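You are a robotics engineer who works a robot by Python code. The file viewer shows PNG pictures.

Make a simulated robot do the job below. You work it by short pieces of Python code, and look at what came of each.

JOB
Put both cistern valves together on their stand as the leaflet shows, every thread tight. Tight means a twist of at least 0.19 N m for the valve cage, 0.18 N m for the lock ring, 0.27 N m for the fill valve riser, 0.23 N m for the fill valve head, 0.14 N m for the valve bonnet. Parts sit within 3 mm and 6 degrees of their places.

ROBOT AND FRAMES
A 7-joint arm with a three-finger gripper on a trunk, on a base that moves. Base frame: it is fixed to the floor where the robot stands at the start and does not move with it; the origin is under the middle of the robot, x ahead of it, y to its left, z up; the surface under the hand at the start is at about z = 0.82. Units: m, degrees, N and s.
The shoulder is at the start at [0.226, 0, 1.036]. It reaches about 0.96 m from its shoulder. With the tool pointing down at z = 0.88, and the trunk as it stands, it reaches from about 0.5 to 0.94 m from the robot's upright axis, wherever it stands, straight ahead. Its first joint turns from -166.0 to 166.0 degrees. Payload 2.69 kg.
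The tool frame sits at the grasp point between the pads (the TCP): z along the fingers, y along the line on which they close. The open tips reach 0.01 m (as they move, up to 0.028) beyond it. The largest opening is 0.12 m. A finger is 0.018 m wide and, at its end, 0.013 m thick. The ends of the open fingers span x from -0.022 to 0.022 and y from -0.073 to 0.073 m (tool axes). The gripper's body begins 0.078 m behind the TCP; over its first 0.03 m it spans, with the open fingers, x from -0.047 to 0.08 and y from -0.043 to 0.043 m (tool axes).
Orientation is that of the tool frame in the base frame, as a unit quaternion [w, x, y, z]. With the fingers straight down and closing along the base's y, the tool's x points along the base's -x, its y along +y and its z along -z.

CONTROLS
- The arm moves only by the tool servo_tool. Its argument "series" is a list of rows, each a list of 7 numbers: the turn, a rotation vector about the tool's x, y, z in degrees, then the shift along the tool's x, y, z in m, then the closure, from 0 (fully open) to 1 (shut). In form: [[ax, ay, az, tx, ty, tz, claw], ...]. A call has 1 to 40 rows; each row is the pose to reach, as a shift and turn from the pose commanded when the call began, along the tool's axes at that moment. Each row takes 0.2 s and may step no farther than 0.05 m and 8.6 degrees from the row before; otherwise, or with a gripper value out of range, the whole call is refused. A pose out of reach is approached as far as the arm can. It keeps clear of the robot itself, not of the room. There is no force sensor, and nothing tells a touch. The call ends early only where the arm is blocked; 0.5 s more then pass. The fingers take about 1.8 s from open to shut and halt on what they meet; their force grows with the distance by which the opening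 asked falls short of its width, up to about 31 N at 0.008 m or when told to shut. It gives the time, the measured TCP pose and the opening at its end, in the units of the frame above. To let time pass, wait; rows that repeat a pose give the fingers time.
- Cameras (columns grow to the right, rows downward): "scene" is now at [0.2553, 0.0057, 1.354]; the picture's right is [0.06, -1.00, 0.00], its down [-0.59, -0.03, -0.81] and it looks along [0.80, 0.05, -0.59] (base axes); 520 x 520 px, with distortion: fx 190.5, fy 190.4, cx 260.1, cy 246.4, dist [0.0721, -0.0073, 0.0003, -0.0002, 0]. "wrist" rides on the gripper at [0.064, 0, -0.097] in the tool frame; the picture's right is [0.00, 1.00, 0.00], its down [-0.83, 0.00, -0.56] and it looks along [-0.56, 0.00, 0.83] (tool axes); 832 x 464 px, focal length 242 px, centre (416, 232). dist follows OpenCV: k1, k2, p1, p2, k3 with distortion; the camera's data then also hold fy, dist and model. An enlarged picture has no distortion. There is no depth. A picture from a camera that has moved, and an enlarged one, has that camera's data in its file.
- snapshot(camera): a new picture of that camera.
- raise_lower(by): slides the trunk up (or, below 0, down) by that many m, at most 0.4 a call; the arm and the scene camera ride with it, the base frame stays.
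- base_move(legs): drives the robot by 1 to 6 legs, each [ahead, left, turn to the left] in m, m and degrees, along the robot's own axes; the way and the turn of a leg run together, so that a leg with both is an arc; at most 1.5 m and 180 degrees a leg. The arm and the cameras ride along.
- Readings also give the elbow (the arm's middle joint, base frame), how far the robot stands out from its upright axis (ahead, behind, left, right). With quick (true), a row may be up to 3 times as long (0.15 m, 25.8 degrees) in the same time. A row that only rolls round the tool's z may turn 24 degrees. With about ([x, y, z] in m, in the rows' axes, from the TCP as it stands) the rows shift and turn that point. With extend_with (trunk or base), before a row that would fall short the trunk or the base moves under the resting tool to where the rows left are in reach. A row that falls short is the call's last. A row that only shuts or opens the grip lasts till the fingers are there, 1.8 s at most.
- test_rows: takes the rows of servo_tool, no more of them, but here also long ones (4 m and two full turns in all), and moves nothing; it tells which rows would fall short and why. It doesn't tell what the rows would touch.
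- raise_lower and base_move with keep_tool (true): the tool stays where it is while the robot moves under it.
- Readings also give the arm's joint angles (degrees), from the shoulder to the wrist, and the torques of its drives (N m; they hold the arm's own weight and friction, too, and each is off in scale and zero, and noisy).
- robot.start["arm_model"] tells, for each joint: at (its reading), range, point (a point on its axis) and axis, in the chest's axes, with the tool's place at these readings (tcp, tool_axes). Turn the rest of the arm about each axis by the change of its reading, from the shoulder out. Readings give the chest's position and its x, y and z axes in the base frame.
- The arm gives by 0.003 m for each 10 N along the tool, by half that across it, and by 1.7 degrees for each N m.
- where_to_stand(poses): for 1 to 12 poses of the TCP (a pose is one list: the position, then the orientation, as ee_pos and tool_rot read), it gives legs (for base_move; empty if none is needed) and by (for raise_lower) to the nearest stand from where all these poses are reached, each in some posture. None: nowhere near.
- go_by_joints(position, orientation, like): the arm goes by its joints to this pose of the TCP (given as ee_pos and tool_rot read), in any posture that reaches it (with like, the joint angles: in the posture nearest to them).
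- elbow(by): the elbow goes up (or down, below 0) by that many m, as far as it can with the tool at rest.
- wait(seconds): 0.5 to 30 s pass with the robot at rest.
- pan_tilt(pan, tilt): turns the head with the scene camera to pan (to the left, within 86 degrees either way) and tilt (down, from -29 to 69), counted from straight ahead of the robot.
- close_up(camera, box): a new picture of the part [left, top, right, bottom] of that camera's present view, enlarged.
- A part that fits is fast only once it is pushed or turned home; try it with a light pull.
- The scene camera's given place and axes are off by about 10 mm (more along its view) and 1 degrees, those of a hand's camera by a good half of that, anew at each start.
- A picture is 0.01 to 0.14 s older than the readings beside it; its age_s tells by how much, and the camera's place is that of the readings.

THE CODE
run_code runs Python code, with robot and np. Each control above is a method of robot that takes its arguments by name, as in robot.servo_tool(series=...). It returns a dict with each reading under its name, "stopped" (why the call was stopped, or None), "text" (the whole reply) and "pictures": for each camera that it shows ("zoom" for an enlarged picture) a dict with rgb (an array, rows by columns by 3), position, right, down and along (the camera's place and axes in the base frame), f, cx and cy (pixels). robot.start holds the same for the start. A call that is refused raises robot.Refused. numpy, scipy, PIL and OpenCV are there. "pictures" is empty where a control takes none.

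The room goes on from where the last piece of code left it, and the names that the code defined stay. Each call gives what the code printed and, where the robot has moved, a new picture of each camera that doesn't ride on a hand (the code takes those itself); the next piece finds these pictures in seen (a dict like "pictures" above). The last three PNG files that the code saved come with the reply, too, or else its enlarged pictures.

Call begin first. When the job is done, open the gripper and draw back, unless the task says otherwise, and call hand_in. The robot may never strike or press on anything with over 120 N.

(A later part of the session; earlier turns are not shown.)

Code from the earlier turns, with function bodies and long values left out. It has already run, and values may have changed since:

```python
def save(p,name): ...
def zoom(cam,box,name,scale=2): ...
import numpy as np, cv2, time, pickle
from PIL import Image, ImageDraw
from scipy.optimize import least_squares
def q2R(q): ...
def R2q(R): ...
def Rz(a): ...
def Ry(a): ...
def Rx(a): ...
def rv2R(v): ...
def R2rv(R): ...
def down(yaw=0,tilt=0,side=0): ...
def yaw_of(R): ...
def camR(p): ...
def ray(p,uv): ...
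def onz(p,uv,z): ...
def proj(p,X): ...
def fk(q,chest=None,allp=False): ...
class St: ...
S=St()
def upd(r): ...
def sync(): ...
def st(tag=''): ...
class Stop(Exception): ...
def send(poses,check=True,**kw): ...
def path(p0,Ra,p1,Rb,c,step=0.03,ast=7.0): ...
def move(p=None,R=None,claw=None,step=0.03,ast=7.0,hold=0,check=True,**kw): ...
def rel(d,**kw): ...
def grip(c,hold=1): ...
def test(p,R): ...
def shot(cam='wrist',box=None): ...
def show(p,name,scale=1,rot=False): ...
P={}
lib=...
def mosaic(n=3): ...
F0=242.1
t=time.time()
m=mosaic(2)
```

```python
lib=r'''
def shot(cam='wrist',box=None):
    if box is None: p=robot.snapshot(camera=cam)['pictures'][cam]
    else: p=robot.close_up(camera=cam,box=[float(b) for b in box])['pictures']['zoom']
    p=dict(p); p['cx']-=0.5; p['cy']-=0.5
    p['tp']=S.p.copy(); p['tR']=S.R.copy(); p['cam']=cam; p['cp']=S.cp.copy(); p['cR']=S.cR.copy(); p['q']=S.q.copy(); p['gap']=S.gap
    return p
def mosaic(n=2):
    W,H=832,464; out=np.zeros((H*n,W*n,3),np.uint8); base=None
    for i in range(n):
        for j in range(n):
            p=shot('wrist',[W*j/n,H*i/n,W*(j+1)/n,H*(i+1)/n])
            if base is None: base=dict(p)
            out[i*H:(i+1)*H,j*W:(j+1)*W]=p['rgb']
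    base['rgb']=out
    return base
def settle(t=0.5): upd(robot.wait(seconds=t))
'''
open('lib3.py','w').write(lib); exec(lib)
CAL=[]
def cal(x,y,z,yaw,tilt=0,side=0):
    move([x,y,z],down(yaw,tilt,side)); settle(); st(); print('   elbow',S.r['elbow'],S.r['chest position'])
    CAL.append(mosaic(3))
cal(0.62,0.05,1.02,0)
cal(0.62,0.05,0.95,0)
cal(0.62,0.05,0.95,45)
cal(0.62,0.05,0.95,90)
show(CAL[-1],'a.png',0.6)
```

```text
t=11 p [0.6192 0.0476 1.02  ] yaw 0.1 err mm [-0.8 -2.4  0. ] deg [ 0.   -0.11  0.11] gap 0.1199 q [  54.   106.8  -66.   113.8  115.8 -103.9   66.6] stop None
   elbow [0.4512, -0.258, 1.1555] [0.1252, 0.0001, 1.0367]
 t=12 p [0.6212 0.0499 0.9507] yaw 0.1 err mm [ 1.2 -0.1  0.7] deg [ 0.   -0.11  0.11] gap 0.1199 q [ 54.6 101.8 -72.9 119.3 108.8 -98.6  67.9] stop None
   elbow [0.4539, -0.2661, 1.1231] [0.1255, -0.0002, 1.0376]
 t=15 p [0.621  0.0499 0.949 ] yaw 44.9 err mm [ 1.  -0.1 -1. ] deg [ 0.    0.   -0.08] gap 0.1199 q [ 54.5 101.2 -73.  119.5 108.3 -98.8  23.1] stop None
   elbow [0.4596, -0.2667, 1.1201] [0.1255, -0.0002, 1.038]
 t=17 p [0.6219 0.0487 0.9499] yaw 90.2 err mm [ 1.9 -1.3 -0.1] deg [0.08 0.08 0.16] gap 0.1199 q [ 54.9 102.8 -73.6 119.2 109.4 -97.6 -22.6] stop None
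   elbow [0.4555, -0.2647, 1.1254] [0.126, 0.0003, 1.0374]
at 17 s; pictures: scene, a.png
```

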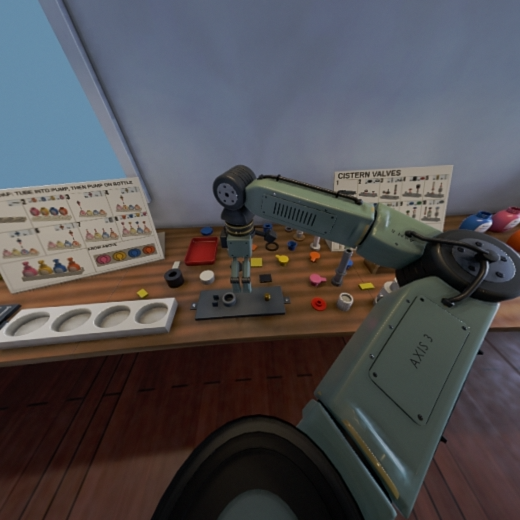

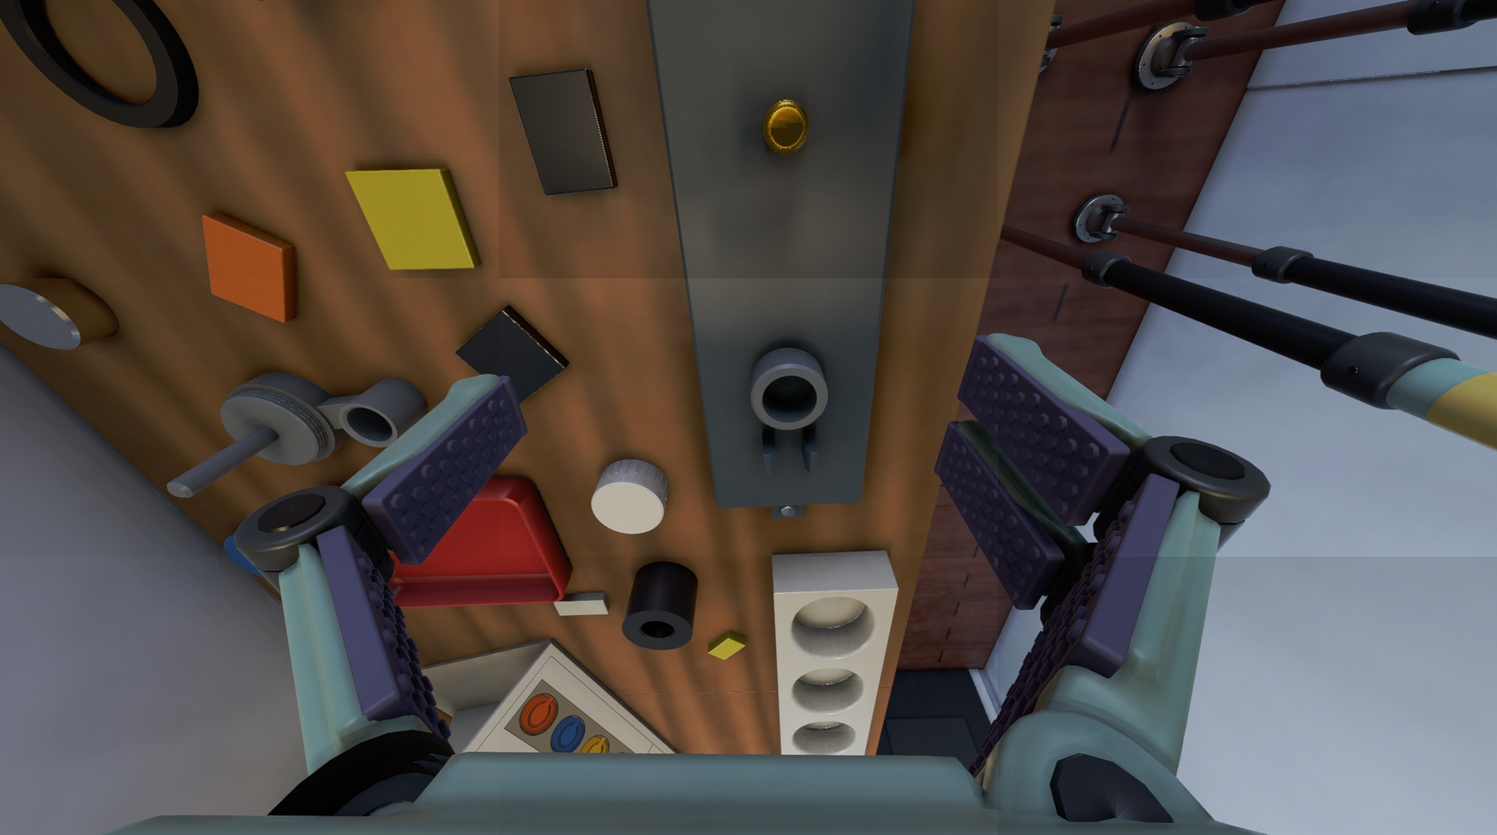

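```python
cal(0.62,0.05,0.95,135)
cal(0.62,0.05,0.95,180)
cal(0.66,0.05,1.0,180,-15)
cal(0.66,0.08,0.98,90,15)
cal(0.66,0.02,0.98,90,-15)
cal(0.66,0.05,0.97,45,0,15)
cal(0.66,0.05,0.95,0,0,-15)
cal(0.66,0.05,0.95,0,0,15)
cal(0.62,0.05,0.97,0,-20)
cal(0.66,0.05,0.97,0,15)
cal(0.62,0.05,0.95,-45)
cal(0.62,0.05,0.95,-90)
show(CAL[-1],'a.png',0.6)
cal(0.70,0.05,0.92,-30)
cal(0.70,0.10,0.92,0)
show(CAL[-1],'b.png',0.6)
pickle.dump(CAL,open('cal.pkl','wb'))
```

```text
t=19 p [0.621  0.0505 0.9495] yaw 135.0 err mm [ 1.   0.5 -0.5] deg [-0.06  0.15 -0.03] gap 0.1199 q [ 54.2 100.7 -72.4 119.1 108.3 -99.8 -66.7] stop None
   elbow [0.4598, -0.2628, 1.1161] [0.126, 0.0003, 1.0374]
 t=22 p [0.6208 0.0494 0.9503] yaw -180.0 err mm [ 0.8 -0.6  0.3] deg [-0.23  0.11  0.  ] gap 0.1199 q [  54.6  102.4  -73.3  119.   109.2  -98.3 -112.3] stop None
   elbow [0.4571, -0.2639, 1.1233] [0.1258, -0.0004, 1.0359]
 t=23 p [0.6619 0.0504 1.0011] yaw 179.9 err mm [1.9 0.4 1.1] deg [ 0.1  -0.07 -0.13] gap 0.1199 q [  45.3  108.5  -77.6   95.8  122.7 -108.1 -122.6] stop None
   elbow [0.4898, -0.2163, 1.1565] [0.1251, 0.0001, 1.035]
 t=27 p [0.6608 0.0797 0.981 ] yaw 90.0 err mm [ 0.8 -0.3  1. ] deg [ 0.05 -0.16  0.02] gap 0.1199 q [  40.1  115.7  -82.8  106.5  110.8 -103.   -22.9] stop None
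   elbow [0.4918, -0.1814, 1.1961] [0.1263, 0.0002, 1.0379]
 t=29 p [0.6608 0.0208 0.9802] yaw 90.1 err mm [0.8 0.8 0.2] deg [ 0.19 -0.1   0.15] gap 0.1199 q [ 61.5  99.1 -70.3 110.4 115.  -92.6 -36.3] stop None
   elbow [0.4205, -0.2932, 1.1034] [0.1266, 0.0002, 1.0365]
 t=31 p [0.6615 0.0503 0.9704] yaw 45.1 err mm [1.5 0.3 0.4] deg [-0.   -0.12  0.07] gap 0.1199 q [ 50.7 112.6 -77.4 117.5 101.9 -96.1  23.6] stop None
   elbow [0.4617, -0.2326, 1.1811] [0.1266, 0.0002, 1.0366]
 t=34 p [0.6609 0.0512 0.9505] yaw -0.2 err mm [0.9 1.2 0.5] deg [-0.18  0.03 -0.23] gap 0.1199 q [ 59.5 102.2 -76.2 112.8 114.9 -85.3  56.2] stop None
   elbow [0.4312, -0.2842, 1.1191] [0.1266, 0.0002, 1.0363]
 t=36 p [0.6607 0.0491 0.9505] yaw -0.2 err mm [ 0.7 -0.9  0.5] deg [ 0.07 -0.03 -0.23] gap 0.1199 q [  44.6  113.6  -84.6  110.1  107.8 -100.5   65.7] stop None
   elbow [0.4866, -0.2057, 1.1842] [0.1266, 0.0002, 1.0368]
 t=37 p [0.6192 0.0501 0.9687] yaw 0.1 err mm [-0.8  0.1 -1.3] deg [-0.13 -0.15  0.09] gap 0.1199 q [ 61.8 105.7 -68.1 133.   96.8 -89.3  74.5] stop None
   elbow [0.4176, -0.2847, 1.1452] [0.1263, -0.0002, 1.0354]
 t=39 p [0.6595 0.0504 0.9702] yaw 0.2 err mm [-0.5  0.4  0.2] deg [0.03 0.17 0.23] gap 0.1199 q [  45.9  105.6  -79.5   98.7  120.  -106.    57.8] stop None
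   elbow [0.4911, -0.2229, 1.1407] [0.1259, 0.0004, 1.0361]
 t=41 p [0.6215 0.0493 0.9498] yaw -45.2 err mm [ 1.5 -0.7 -0.2] deg [ 0.04  0.11 -0.18] gap 0.1199 q [ 56.7 109.7 -76.9 119.  113.6 -91.5 110. ] stop None
   elbow [0.4389, -0.2638, 1.1623] [0.1269, -0.0007, 1.0338]
 t=44 p [0.6215 0.0495 0.9493] yaw -90.0 err mm [ 1.5 -0.5 -0.7] deg [0.08 0.24 0.  ] gap 0.1199 q [ 57.2 111.7 -78.3 119.2 114.7 -89.1 154. ] stop None
   elbow [0.4347, -0.261, 1.1789] [0.1262, -0.0001, 1.0377]
 t=46 p [0.6997 0.0508 0.9198] yaw -30.0 err mm [-0.3  0.8 -0.2] deg [ 0.03  0.11 -0.02] gap 0.1199 q [ 48.3 102.  -81.3 105.7 103.9 -94.9  88.9] stop None
   elbow [0.4865, -0.2399, 1.117] [0.1264, -0.0004, 1.0354]
 t=48 p [0.7004 0.1002 0.9212] yaw -0.1 err mm [0.4 0.2 1.2] deg [-0.    0.11 -0.11] gap 0.1199 q [ 41.2 101.  -80.7 103.9 103.1 -96.3  64.5] stop None
   elbow [0.5124, -0.2056, 1.1095] [0.1264, -0.0004, 1.0354]
at 48 s; pictures: scene, a.png, b.png
```

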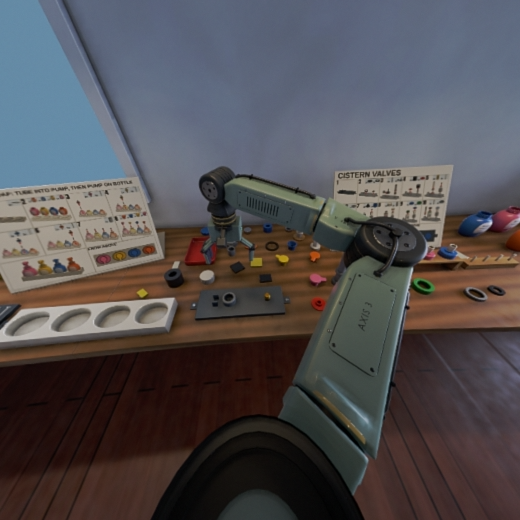

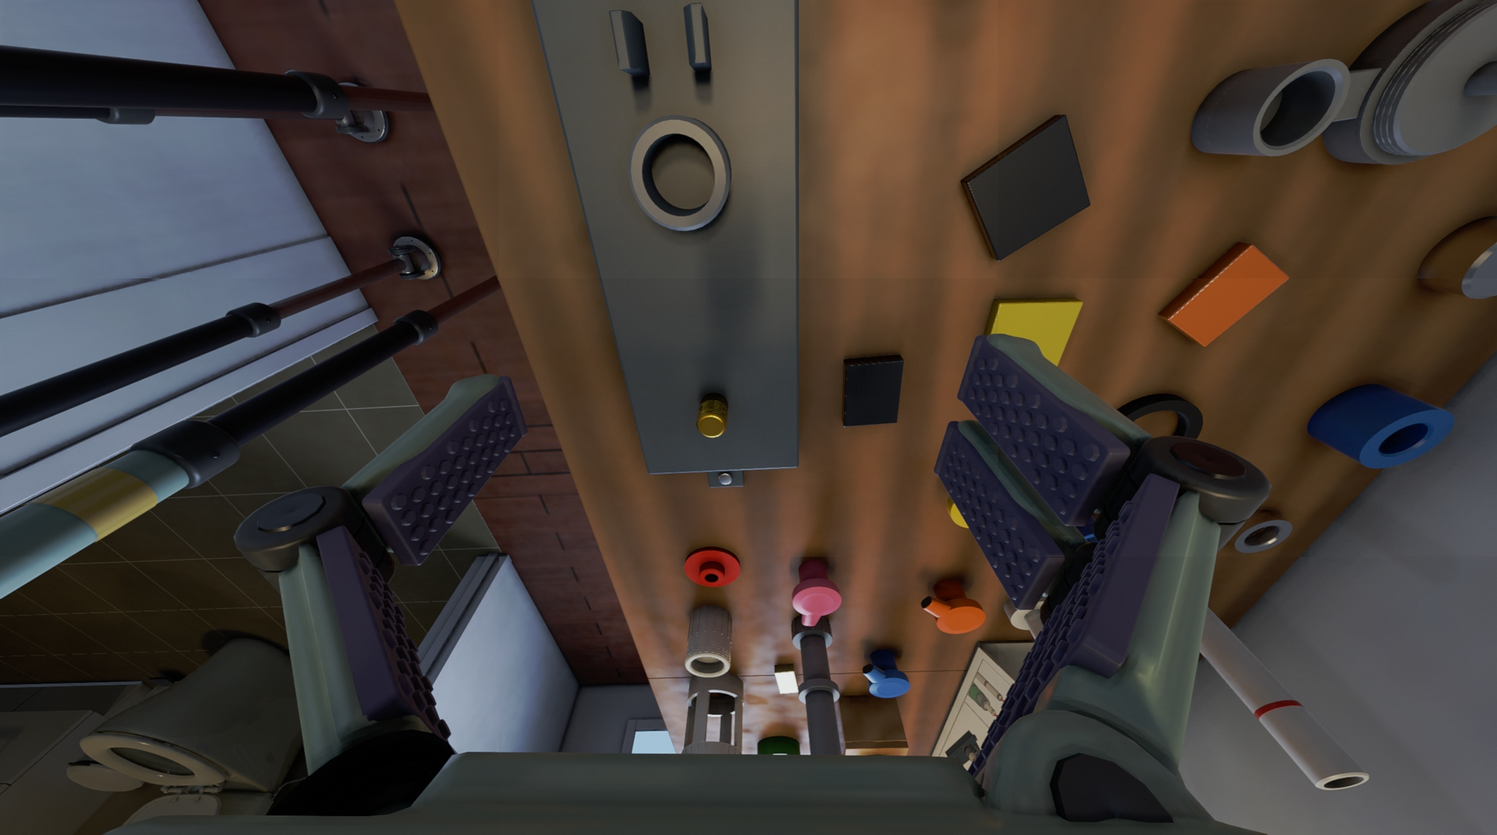

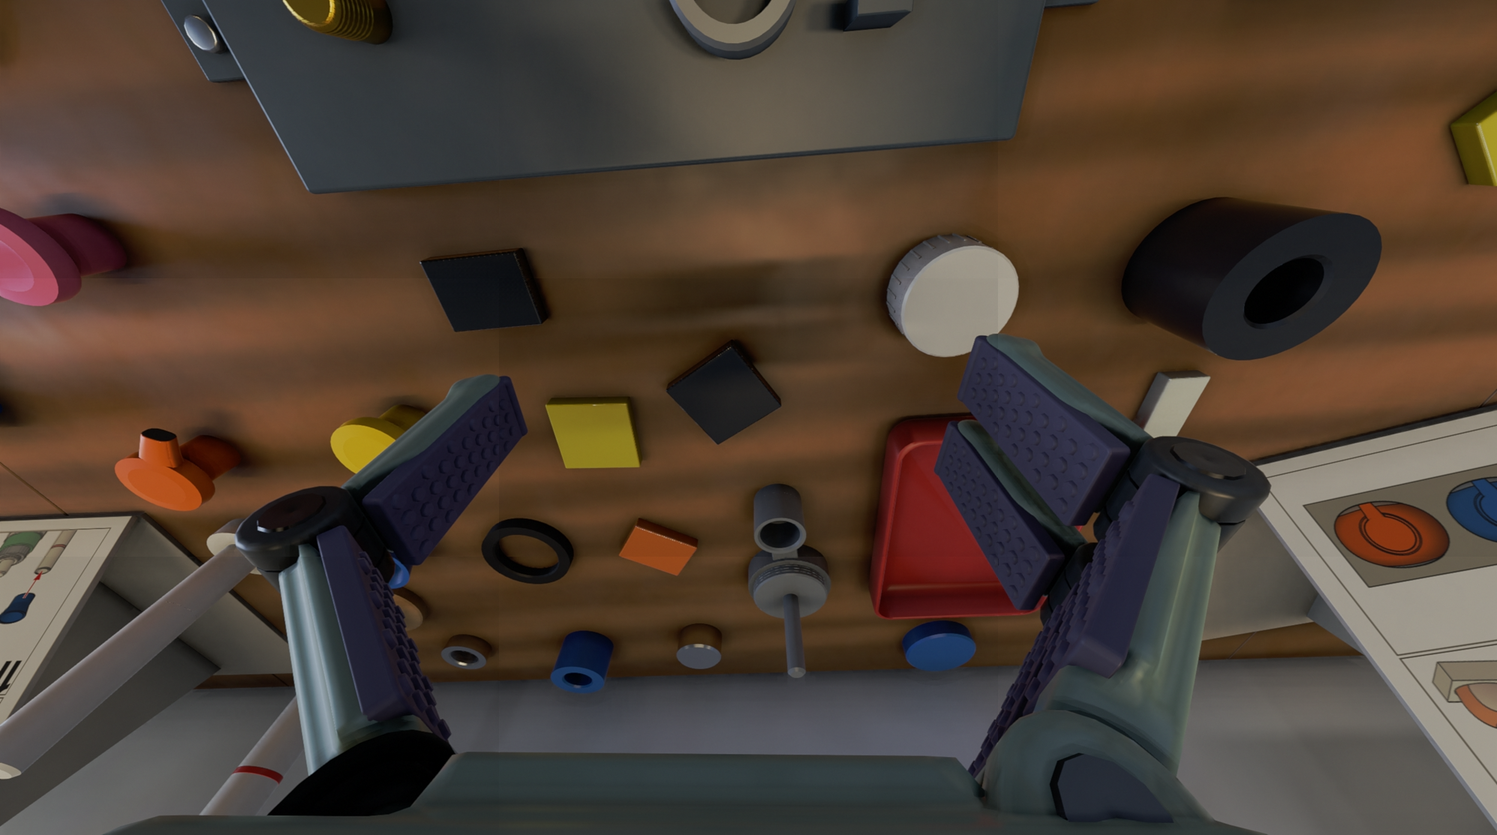

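```python
obs={3:dict(Y=[(346,171),(441,169),(474,268),(390,269)],O=[(203,215),(285,249),(286,321),(209,287)],P=[(718,507),(861,501)],B=[(510,77),(586,69),(611,187),(546,193)]),
15:dict(P=[(648,473),(798,467)],O=[(1166,315),(1254,246),(1288,278),(1206,346)],B=[(846,363),(903,359),(899,423),(846,426)]),
17:dict(P=[(311,191),(1014,136)],Y=[(546,403),(627,403),(639,467),(565,467)],O=[(620,555),(638,522),(697,543),(679,575)],B=[(422,263),(514,255),(539,323),(455,331)])}
pts=[];O=[]
for v,d in obs.items():
    for k,l in d.items():
        for uv in l:
            uv=np.array(uv)/0.6; X=onz(CAL[v],uv,0.83 if k=='P' else 0.826)
            ds=[np.linalg.norm(X-q[1]) if q[0]==k else 9 for q in pts]
            if ds and min(ds)<0.02: j=int(np.argmin(ds))
            else: pts.append((k,X)); j=len(pts)-1
            O.append((v,j,uv)); print(v,k,j,X)
# given camera relative to the tool reading
for c in CAL[:18:3]:
    print(c['tR'].T@(c['position']-c['tp']), R2rv(c['tR'].T@camR(c)), c['f'],c['cx'],c['cy'])
```

```text
3 Y 0 [0.7989 0.0021 0.826 ]
3 Y 1 [0.7566 0.0011 0.826 ]
3 Y 2 [0.7568 0.0439 0.826 ]
3 Y 3 [0.7986 0.0446 0.826 ]
3 O 4 [0.8744 0.0203 0.826 ]
3 O 5 [0.8452 0.0353 0.826 ]
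3 O 6 [0.866  0.0719 0.826 ]
3 O 7 [0.8945 0.054  0.826 ]
3 P 8 [0.641  0.2047 0.83  ]
3 P 9 [0.5426 0.1985 0.83  ]
3 B 10 [ 0.7166 -0.0312  0.826 ]
3 B 11 [ 0.6856 -0.0338  0.826 ]
3 B 12 [0.6828 0.0079 0.826 ]
3 B 13 [0.7127 0.0104 0.826 ]
15 P 14 [ 0.5551 -0.0763  0.83  ]
15 P 15 [ 0.6524 -0.0708  0.83  ]
15 O 5 [0.8387 0.0303 0.826 ]
15 O 6 [0.8624 0.0648 0.826 ]
15 O 7 [0.8892 0.0497 0.826 ]
15 O 4 [0.8699 0.0128 0.826 ]
15 B 12 [0.6747 0.0017 0.826 ]
15 B 13 [0.7061 0.0043 0.826 ]
15 B 10 [ 0.7124 -0.0389  0.826 ]
15 B 11 [ 0.6803 -0.0413  0.826 ]
17 P 15 [ 0.6563 -0.0691  0.83  ]
17 P 8 [0.6383 0.1967 0.83  ]
17 Y 1 [ 0.7551 -0.005   0.826 ]
17 Y 2 [0.755  0.0371 0.826 ]
17 Y 3 [0.7983 0.0374 0.826 ]
17 Y 0 [ 0.7983 -0.0052  0.826 ]
17 O 4 [0.8752 0.0139 0.826 ]
17 O 5 [0.8435 0.0305 0.826 ]
17 O 6 [0.8631 0.0665 0.826 ]
17 O 7 [0.8964 0.0517 0.826 ]
17 B 11 [ 0.6843 -0.0402  0.826 ]
17 B 12 [0.681  0.0004 0.826 ]
17 B 13 [0.7114 0.003  0.826 ]
17 B 10 [ 0.7154 -0.0376  0.826 ]
[ 0.0645 -0.0007 -0.097 ] [-26.4093 -26.269   87.0048] 726.2 1247.2 695.4
[ 0.0638  0.001  -0.0971] [-26.3557 -26.359   87.0538] 726.2 1247.2 695.4
[ 0.0626  0.0001 -0.0964] [-26.5057 -26.2882  86.8742] 726.2 1247.2 695.4
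[ 0.0659 -0.0007 -0.0964] [-26.5363 -26.396   87.0465] 726.2 1247.2 695.4
[ 0.065  -0.001  -0.0958] [-26.4856 -26.4322  86.937 ] 726.2 1247.2 695.4
[ 0.0624 -0.0021 -0.0961] [-26.7283 -26.3114  86.9781] 726.2 1247.2 695.4
at 48 s; pictures: none, as the robot has not moved
```

```python
Rn=np.stack([[0,1,0],[-0.83,0,-0.56],[-0.56,0,0.83]],1); Rn=Rn/np.linalg.norm(Rn,axis=0); tn=np.array([0.064,0,-0.097])
def campose(tp,tR,h):
    return tp+tR@(tn+h[:3]), tR@Rn@rv2R(h[3:6])
def setcam(p,pos,R):
    q=dict(p); q['position']=pos; q['right']=R[:,0]; q['down']=R[:,1]; q['along']=R[:,2]; return q
def res(x):
    h=x[:6]; X=x[6:].reshape(-1,3); r=[]
    for v,j,uv in O:
        c=CAL[v]; r+=list(proj(setcam(c,*campose(c['cp'],c['cR'],h)),X[j])-uv)
    r+=list(h[:3]/0.004)+list(h[3:]/0.6)
    r+=[(X[9,2]-X[8,2])*1e4,(X[14,2]-X[8,2])*1e4,(X[15,2]-X[8,2])*1e4]
    return np.array(r)
s=least_squares(res,np.r_[np.zeros(6),np.array([q[1] for q in pts]).ravel()],x_scale='jac'); h=s.x[:6]; X0=s.x[6:].reshape(-1,3)
print(h,np.sqrt(np.mean(s.fun**2))); print(X0)
def wc(c): return setcam(c,*campose(c['cp'],c['cR'],h))
for v in (0,3,15,17):
    pass
c=wc(CAL[17]); 
for n,uv,z in [('bonnet',(958,300),0.838),('float',(1290,285),0.86),('floatin',(1284,290),0.86)]:
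    print(n,onz(c,np.array(uv)/0.6,z))
c=wc(CAL[3]); 
for n,uv,z in [('bonnet',(629,501),0.838),('float',(657,626),0.86),('boss',(789,395),0.85),('stub',(787,130),0.85),('B2',(508,311),0.826),('B2',(565,368),0.826),('B2',(457,353),0.826)]:
    print(n,onz(c,np.array(uv)/0.6,z))
c=wc(CAL[15]); 
for n,uv,z in [('boss',(680,173),0.85),('stub',(711,424),0.85),('B2',(966,182),0.826),('B2',(1064,116),0.826),('B2',(1089,205),0.826),('B2',(1002,258),0.826)]:
    print(n,onz(c,np.array(uv)/0.6,z))
```

```text
[ 0.0026  0.0034  0.      0.1474 -0.1005 -0.3325] 1.5821095151204085
[[ 0.7925  0.0007  0.8309]
 [ 0.7516 -0.0001  0.8293]
 [ 0.7506  0.0417  0.8309]
 [ 0.7918  0.0423  0.8315]
 [ 0.8687  0.0189  0.8298]
 [ 0.8423  0.0341  0.8262]
 [ 0.8617  0.0702  0.8285]
 [ 0.8947  0.0537  0.8247]
 [ 0.6363  0.1923  0.8416]
 [ 0.5435  0.1864  0.8416]
 [ 0.7124 -0.0318  0.8298]
 [ 0.6818 -0.0345  0.8295]
 [ 0.678   0.0064  0.8305]
 [ 0.7078  0.009   0.8303]
 [ 0.5607 -0.0635  0.8416]
 [ 0.6539 -0.0558  0.8416]]
bonnet [0.6939 0.1904 0.838 ]
float [0.6803 0.297  0.86  ]
floatin [0.6821 0.2961 0.86  ]
bonnet [0.6961 0.1912 0.838 ]
float [0.686  0.3012 0.86  ]
boss [0.5957 0.1014 0.85  ]
stub [ 0.603 -0.015  0.85 ]
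B2 [0.7438 0.0652 0.826 ]
B2 [0.7215 0.0987 0.826 ]
B2 [0.7797 0.0897 0.826 ]
boss [0.5955 0.1007 0.85  ]
stub [ 0.6024 -0.0202  0.85  ]
B2 [0.7198 0.0957 0.826 ]
B2 [0.7537 0.1202 0.826 ]
B2 [0.7788 0.0867 0.826 ]
B2 [0.7466 0.063  0.826 ]
at 48 s; pictures: none, as the robot has not moved
```

```python
lib=r'''
from scipy.ndimage import map_coordinates, gaussian_filter1d, gaussian_filter
Rn=np.stack([[0,1,0],[-0.83,0,-0.56],[-0.56,0,0.83]],1); Rn=Rn/np.linalg.norm(Rn,axis=0); tn=np.array([0.064,0,-0.097])
def campose(tp,tR,h):
    return tp+tR@(tn+h[:3]), tR@Rn@rv2R(h[3:6])
def setcam(p,pos,R):
    q=dict(p); q['position']=pos; q['right']=R[:,0]; q['down']=R[:,1]; q['along']=R[:,2]; return q
def fimg(p):
    if 'fl' not in p: p['fl']=gaussian_filter(p['rgb'].astype(np.float32),(0.8,0.8,0))
    return p['fl']
def edges(img,uv,nrm,w,thr=2.0,pol=0,prior=0.6):
    "strongest colour edge along each normal within w px; gives offsets and strengths"
    s=np.arange(-w-2,w+2.01,0.5); tg=np.c_[-nrm[:,1],nrm[:,0]]; prof=0
    for t in (-2,-1,0,1,2):
        U=uv[:,None,:]+nrm[:,None,:]*s[None,:,None]+tg[:,None,:]*t
        prof=prof+np.stack([map_coordinates(img[...,c],[U[...,1],U[...,0]],order=1,mode='nearest') for c in range(3)],-1)/5
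    g=gaussian_filter1d(prof,1.5,axis=1,order=1)*2; m=np.linalg.norm(g,axis=2)
    if pol: m=m*(np.sign(g.sum(2))==pol)
    pk=np.zeros_like(m,bool); pk[:,1:-1]=(m[:,1:-1]>=m[:,:-2])&(m[:,1:-1]>=m[:,2:]); pk[:,:4]=False; pk[:,-4:]=False
    sc=m*pk*(1-prior*(np.abs(s)/(w+2))**2); i=np.clip(sc.argmax(1),1,len(s)-2); k=np.arange(len(uv))
    a,b,c=m[k,i-1],m[k,i],m[k,i+1]; den=a-2*b+c; off=np.where(den<-1e-9,0.5*(a-c)/np.where(den<-1e-9,den,-1),0)
    H,W=img.shape[:2]; ins=(uv[:,0]>w+3)&(uv[:,0]<W-w-4)&(uv[:,1]>w+3)&(uv[:,1]<H-w-4)
    return s[i]+off*0.5, np.where(ins&(sc[k,i]>thr),b,0)
'''
open('lib4.py','w').write(lib); exec(lib)
mask=np.zeros((835,1497),np.uint8)
for poly in ([(505,365),(540,435),(425,575),(410,600),(465,740),(975,740),(1000,610),(925,475),(975,325),(1045,335),(1160,425),(1285,460),(1240,540),(1200,750),(1290,835),(90,835),(290,740),(265,580),(225,520),(340,475),(450,375)],):
    cv2.fillPoly(mask,[np.array(poly)],1)
MASK3=cv2.resize(mask,(2496,1392),interpolation=cv2.INTER_NEAREST)>0
def rect(c):
    c=np.array(c); return np.r_[c[:,:2].ravel(),c[:,2].mean()]
prims=[('poly',rect(X0[[0,1,2,3]])),('poly',rect(X0[[4,5,6,7]])),('poly',rect(X0[[10,11,12,13]])),('poly',rect(X0[[8,9,14,15]]))]
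prims[0][1][-1]=prims[1][1][-1]=prims[2][1][-1]=0.830
c=wc(CAL[15]); B2=onz(c,np.array([(966,182),(1064,116),(1089,205),(1002,258)])/0.6,0.830); prims.append(('poly',rect(B2)))
def tri(l):
    A=0;b=0
    for c,uv in l:
        d=ray(c,uv)[0]; M=np.eye(3)-np.outer(d,d); A=A+M; b=b+M@c['position']
    return np.linalg.solve(A,b)
bon=tri([(wc(CAL[17]),np.array((958,300))/0.6),(wc(CAL[3]),np.array((629,501))/0.6)]); flo=tri([(wc(CAL[17]),np.array((1287,288))/0.6),(wc(CAL[3]),np.array((657,626))/0.6)])
bos=tri([(wc(CAL[15]),np.array((680,173))/0.6),(wc(CAL[3]),np.array((789,395))/0.6)]); print(bon,flo,bos)
prims+= [('circ',np.r_[bon,0.0235]),('circ',np.r_[flo,0.028]),('circ',np.r_[bos,0.020])]
def samples(kind,a):
    if kind=='poly':
        C=np.c_[a[:8].reshape(4,2),np.full(4,a[8])]; t=np.linspace(0.12,0.88,12)[:,None]
        X=np.concatenate([C[i]+(C[(i+1)%4]-C[i])*t for i in range(4)]); T=np.concatenate([np.tile(C[(i+1)%4]-C[i],(12,1)) for i in range(4)])
        T/=np.linalg.norm(T,axis=1,keepdims=True); N=np.c_[T[:,1],-T[:,0],0*T[:,0]]; N*=np.sign(((X-C.mean(0))*N).sum(1))[:,None]
    else:
        th=np.linspace(0,2*np.pi,48,endpoint=False); N=np.c_[np.cos(th),np.sin(th),0*th]; X=a[:3]+a[3]*N; T=np.c_[-N[:,1],N[:,0],0*th]
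    return X,T,N
def overlay(c,prims):
    im=c['rgb'].copy()
    for k,a in prims:
        for u in proj(c,samples(k,a)[0]):
            if np.abs(u).max()<1e4: cv2.circle(im,(int(round(u[0])),int(round(u[1]))),2,(0,255,0),-1)
    return im
show(overlay(wc(CAL[1]),prims),'a.png',0.7); show(overlay(wc(CAL[5]),prims),'b.png',0.7)
```

```text
[0.6946 0.19   0.839 ] [0.6806 0.2853 0.8692] [0.5957 0.1007 0.851 ]
at 48 s; pictures: a.png, b.png
```

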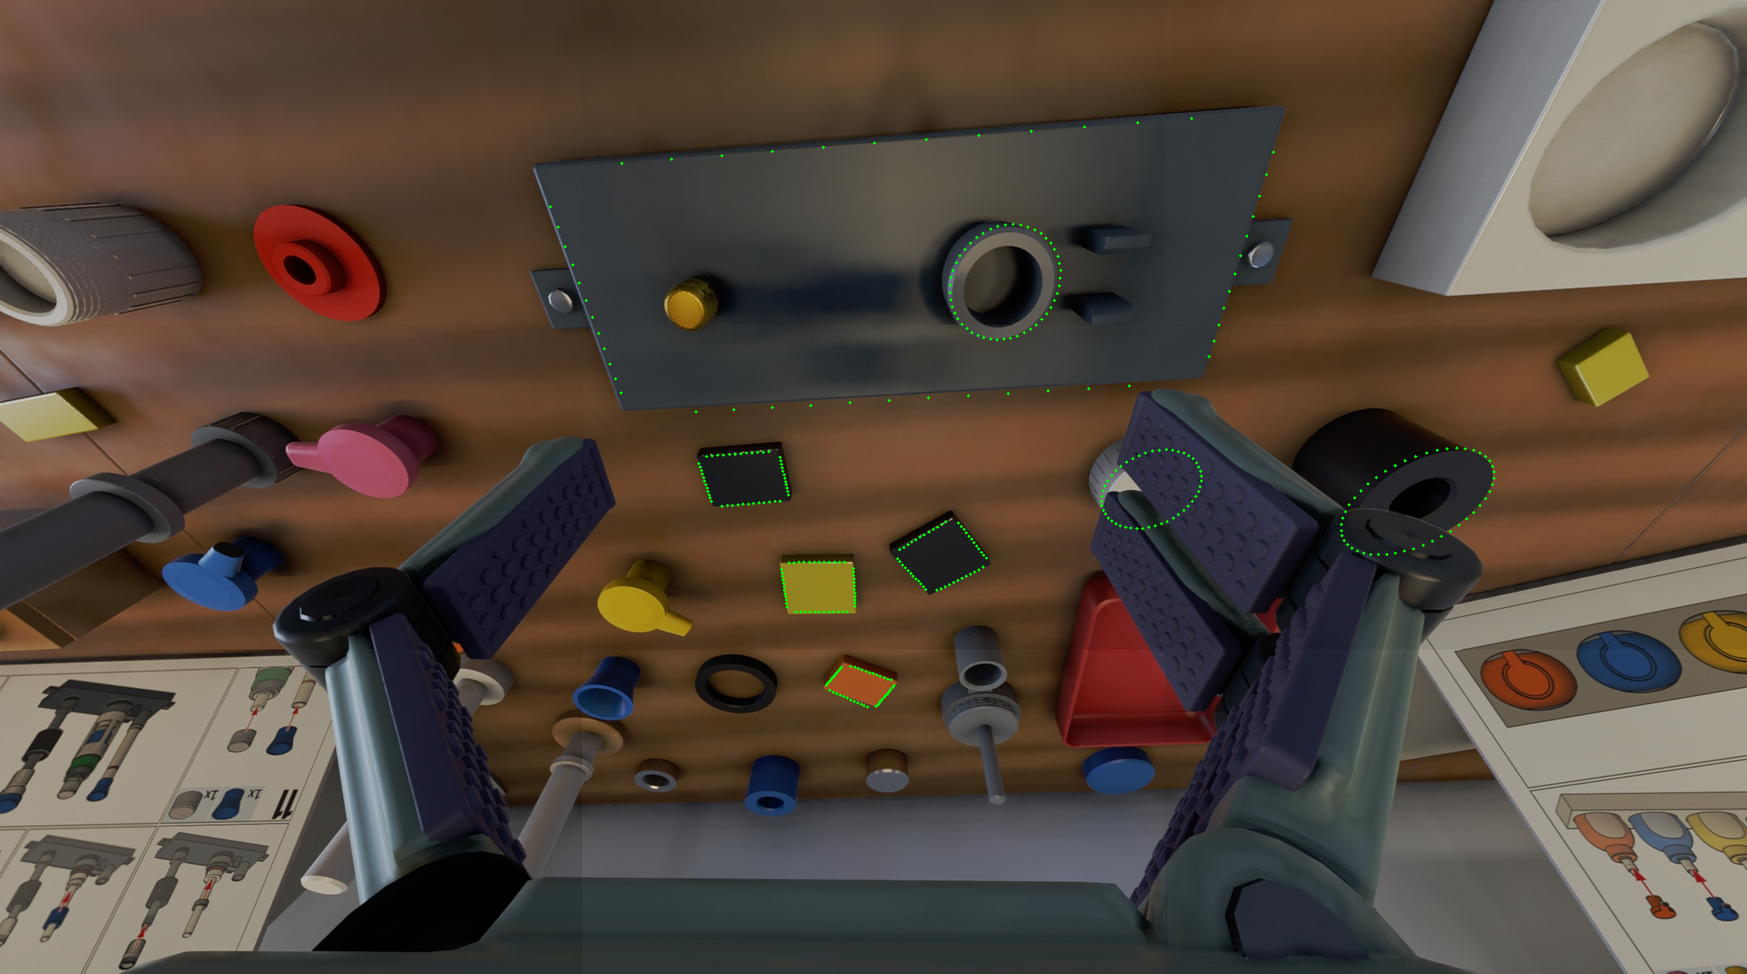

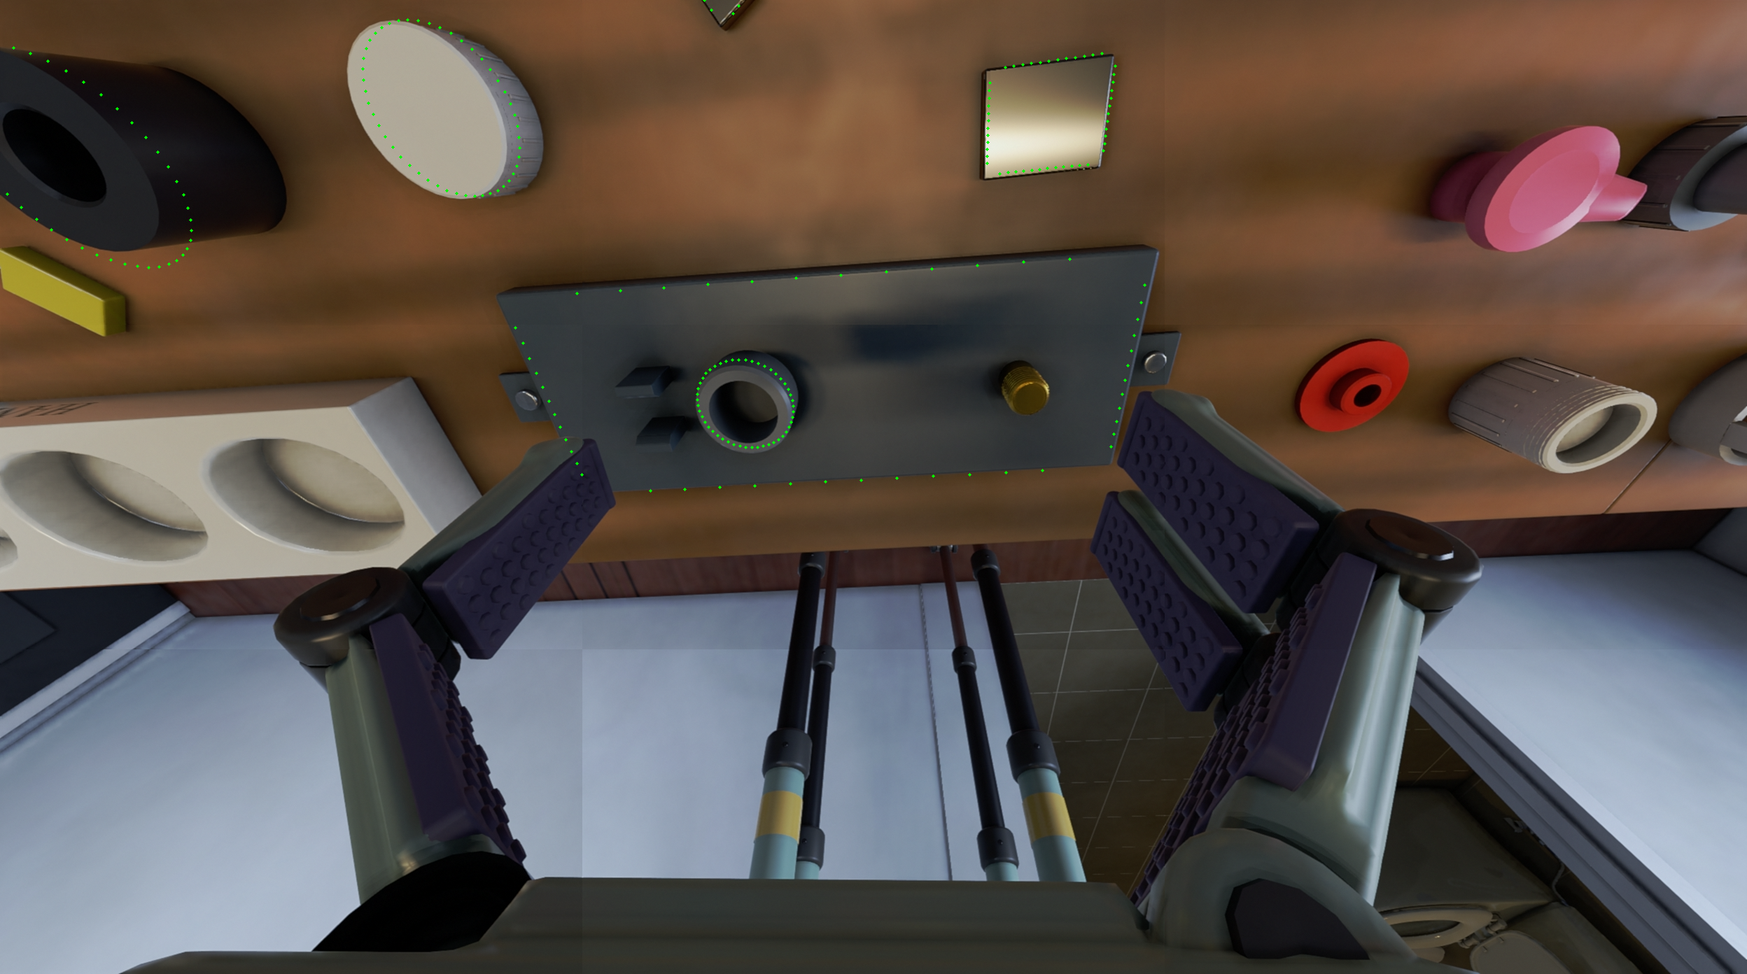

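```python
from scipy.sparse import lil_matrix
prims[4+1]=('circ',np.r_[0.692,0.190,0.843,0.0235]); prims[6]=('circ',np.r_[0.680,0.289,0.867,0.027]); prims[7]=('circ',np.r_[0.5957,0.1007,0.855,0.020])
NV=len(CAL); D=np.zeros((NV,6)); fs=0.0
def vcam(v,h,d,fs=0):
    c=CAL[v]; q=setcam({k:c[k] for k in('f','cx','cy')},*campose(c['cp']+d[:3],rv2R(d[3:])@c['cR'],h)); q['f']=q['f']*(1+fs); return q
def measure(w):
    M=[]
    for v in range(NV):
        c=vcam(v,h,D[v],fs); img=fimg(CAL[v])
        for j,(k,a) in enumerate(prims):
            X,T,N=samples(k,a); z=(X-c['position'])@c['along']
            uv=proj(c,X); t=proj(c,X+T*1e-4)-uv; t/=np.linalg.norm(t,axis=1,keepdims=True); n=np.c_[t[:,1],-t[:,0]]
            V=c['position']-X; V/=np.linalg.norm(V,axis=1,keepdims=True)
            off,g=edges(img,uv,n,w,thr=1.5)
            ui=np.clip(np.round(uv).astype(int),0,[2495,1391])
            ok=(g>0)&(z>0.03)&~MASK3[ui[:,1],ui[:,0]]&((V*N).sum(1)<-0.03)
            if ok.sum()>2: M.append((v,j,np.where(ok)[0],(uv+n*off[:,None])[ok],n[ok]))
    return M
def solve(M,sp,sr,fsc):
    global h,D,prims,fs
    sz=[len(a) for k,a in prims]; o=np.cumsum([7+NV*6]+sz)
    def res(x):
        hh=x[:6]; DD=x[7:7+NV*6].reshape(NV,6); cs=[vcam(v,hh,DD[v],x[6]) for v in range(NV)]
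        XX=[samples(k,x[o[j]:o[j+1]])[0] for j,(k,a) in enumerate(prims)]
        r=np.concatenate([((proj(cs[v],XX[j][i])-m)*n).sum(1) for v,j,i,m,n in M])
        rr=np.sign(r)*np.sqrt(np.log1p((r/fsc)**2))*fsc/1.5
        return np.r_[rr,(DD/([sp]*3+[sr]*3)).ravel(),hh[:3]/0.005,hh[3:]/0.6,x[6]/0.002],r
    x0=np.r_[h,fs,D.ravel(),np.concatenate([a for k,a in prims])]
    xs=np.r_[[1e-3]*3,[.1]*3,1e-3,np.tile([1e-3]*3+[.1]*3,NV),np.full(sum(sz),1e-3)]
    s=least_squares(lambda x:res(x)[0],x0,x_scale=xs,max_nfev=12); x=s.x
    h=x[:6]; fs=x[6]; D=x[7:7+NV*6].reshape(NV,6); prims=[(k,x[o[j]:o[j+1]]) for j,(k,a) in enumerate(prims)]
    r=res(x)[1]; print(len(r),'med',np.median(np.abs(r)),'h',h,fs)
t=time.time()
solve(measure(20),0.0003,0.03,4); solve(measure(14),0.0006,0.08,2); solve(measure(8),0.001,0.15,1); solve(measure(5),0.001,0.15,0.7)
print(time.time()-t)
for v in range(NV):
    c=CAL[v]; print(v,np.round(D[v,:3]*1e3,2),np.round(D[v,3:],2),' read',np.round((c['tp']-c['cp'])*1e3,1),np.round(R2rv(c['tR']@c['cR'].T),2))
for k,a in prims: print(k,a)
show(overlay(setcam(CAL[5],*campose(CAL[5]['cp']+D[5,:3],rv2R(D[5,3:])@CAL[5]['cR'],h)),prims),'b.png',0.7)
```

```text
3107 med 0.5772908256030114 h [ 0.0008  0.0043  0.0047  0.623  -0.4044 -0.0564] 0.0002110403677749345
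2650 med 0.2627000426887944 h [ 0.0007  0.0033  0.0047  0.6241 -0.0109 -0.5407] -0.0007297468178033408
2478 med 0.24194075875760002 h [ 0.001   0.003   0.0046  0.5723  0.0291 -0.5165] 0.00035403980733735723
2392 med 0.21750359954170673 h [ 0.0009  0.0032  0.0045  0.6018 -0.02   -0.4763] -9.377107755638855e-05
64.91356801986694
0 [-1.16 -1.01  0.16] [ 0.    0.08 -0.03]  read [-0.8 -2.4  0. ] [ 0.   -0.11  0.11]
1 [0.29 0.15 1.42] [ 0.03  0.02 -0.04]  read [ 1.2 -0.1  0.7] [ 0.   -0.11  0.11]
2 [ 0.35 -0.09 -1.24] [0.12 0.01 0.06]  read [ 1.  -0.1 -1. ] [ 0.    0.   -0.08]
3 [-0.2   0.24 -0.85] [0.   0.04 0.09]  read [ 1.9 -1.3 -0.1] [0.08 0.08 0.16]
4 [-0.73 -0.13 -0.12] [ 0.02  0.02 -0.05]  read [ 1.   0.5 -0.5] [-0.06  0.15 -0.03]
5 [ 0.24 -0.52 -0.72] [-0.18  0.1   0.09]  read [ 0.8 -0.6  0.3] [-0.23  0.11  0.  ]
6 [1.   0.07 0.55] [ 0.14 -0.07  0.05]  read [1.9 0.4 1.1] [ 0.1  -0.07 -0.13]
7 [0.   0.42 0.18] [-0.11  0.02  0.13]  read [ 0.8 -0.3  1. ] [ 0.05 -0.16  0.02]
8 [ 0.1   0.42 -0.44] [ 0.11 -0.16  0.18]  read [0.8 0.8 0.2] [ 0.19 -0.1   0.15]
9 [0.89 0.06 0.26] [ 0.12 -0.05  0.05]  read [1.5 0.3 0.4] [-0.   -0.12  0.07]
10 [0.93 0.63 0.3 ] [ 0.01  0.05 -0.13]  read [0.9 1.2 0.5] [-0.18  0.03 -0.23]
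11 [ 0.83 -0.39  0.36] [ 0.    0.07 -0.27]  read [ 0.7 -0.9  0.5] [ 0.07 -0.03 -0.23]
12 [-0.5   0.37 -1.95] [-0.13 -0.05  0.11]  read [-0.8  0.1 -1.3] [-0.13 -0.15  0.09]
13 [-1.02  0.31  0.09] [-0.07  0.04  0.15]  read [-0.5  0.4  0.2] [0.03 0.17 0.23]
14 [ 0.5  -0.49  0.31] [-0.07  0.04 -0.23]  read [ 1.5 -0.7 -0.2] [ 0.04  0.11 -0.18]
15 [-0.37 -0.47  0.04] [-0.01 -0.07  0.01]  read [ 1.5 -0.5 -0.7] [0.08 0.24 0.  ]
16 [-0.38 -0.12  0.14] [ 0.05 -0.02  0.  ]  read [-0.3  0.8 -0.2] [ 0.03  0.11 -0.02]
17 [-0.77  0.52  1.51] [-0.02  0.07 -0.22]  read [0.4 0.2 1.2] [-0.    0.11 -0.11]
poly [ 1.1388 -0.0523  0.7878  0.0018  0.9107  0.0331 -0.256   0.2004  0.8265]
poly [ 0.7143  0.3106  1.2831 -0.3664  0.4558 -0.9212  1.3077 -0.4246  0.8302]
poly [ 0.7117 -0.0309  0.6813 -0.0341  0.6771  0.0072  0.7076  0.0103  0.8268]
poly [ 0.6368  0.1964  0.5415  0.1899  0.56   -0.0682  0.6548 -0.0615  0.8325]
poly [ 0.4967 -0.0651  0.7511  0.1206  0.7795  0.0823  0.2014 -0.3281  0.8262]
circ [0.6931 0.1882 0.842  0.0228]
circ [0.6816 0.292  0.862  0.0257]
circ [0.5954 0.0986 0.8531 0.0187]
at 48 s; pictures: b.png
```

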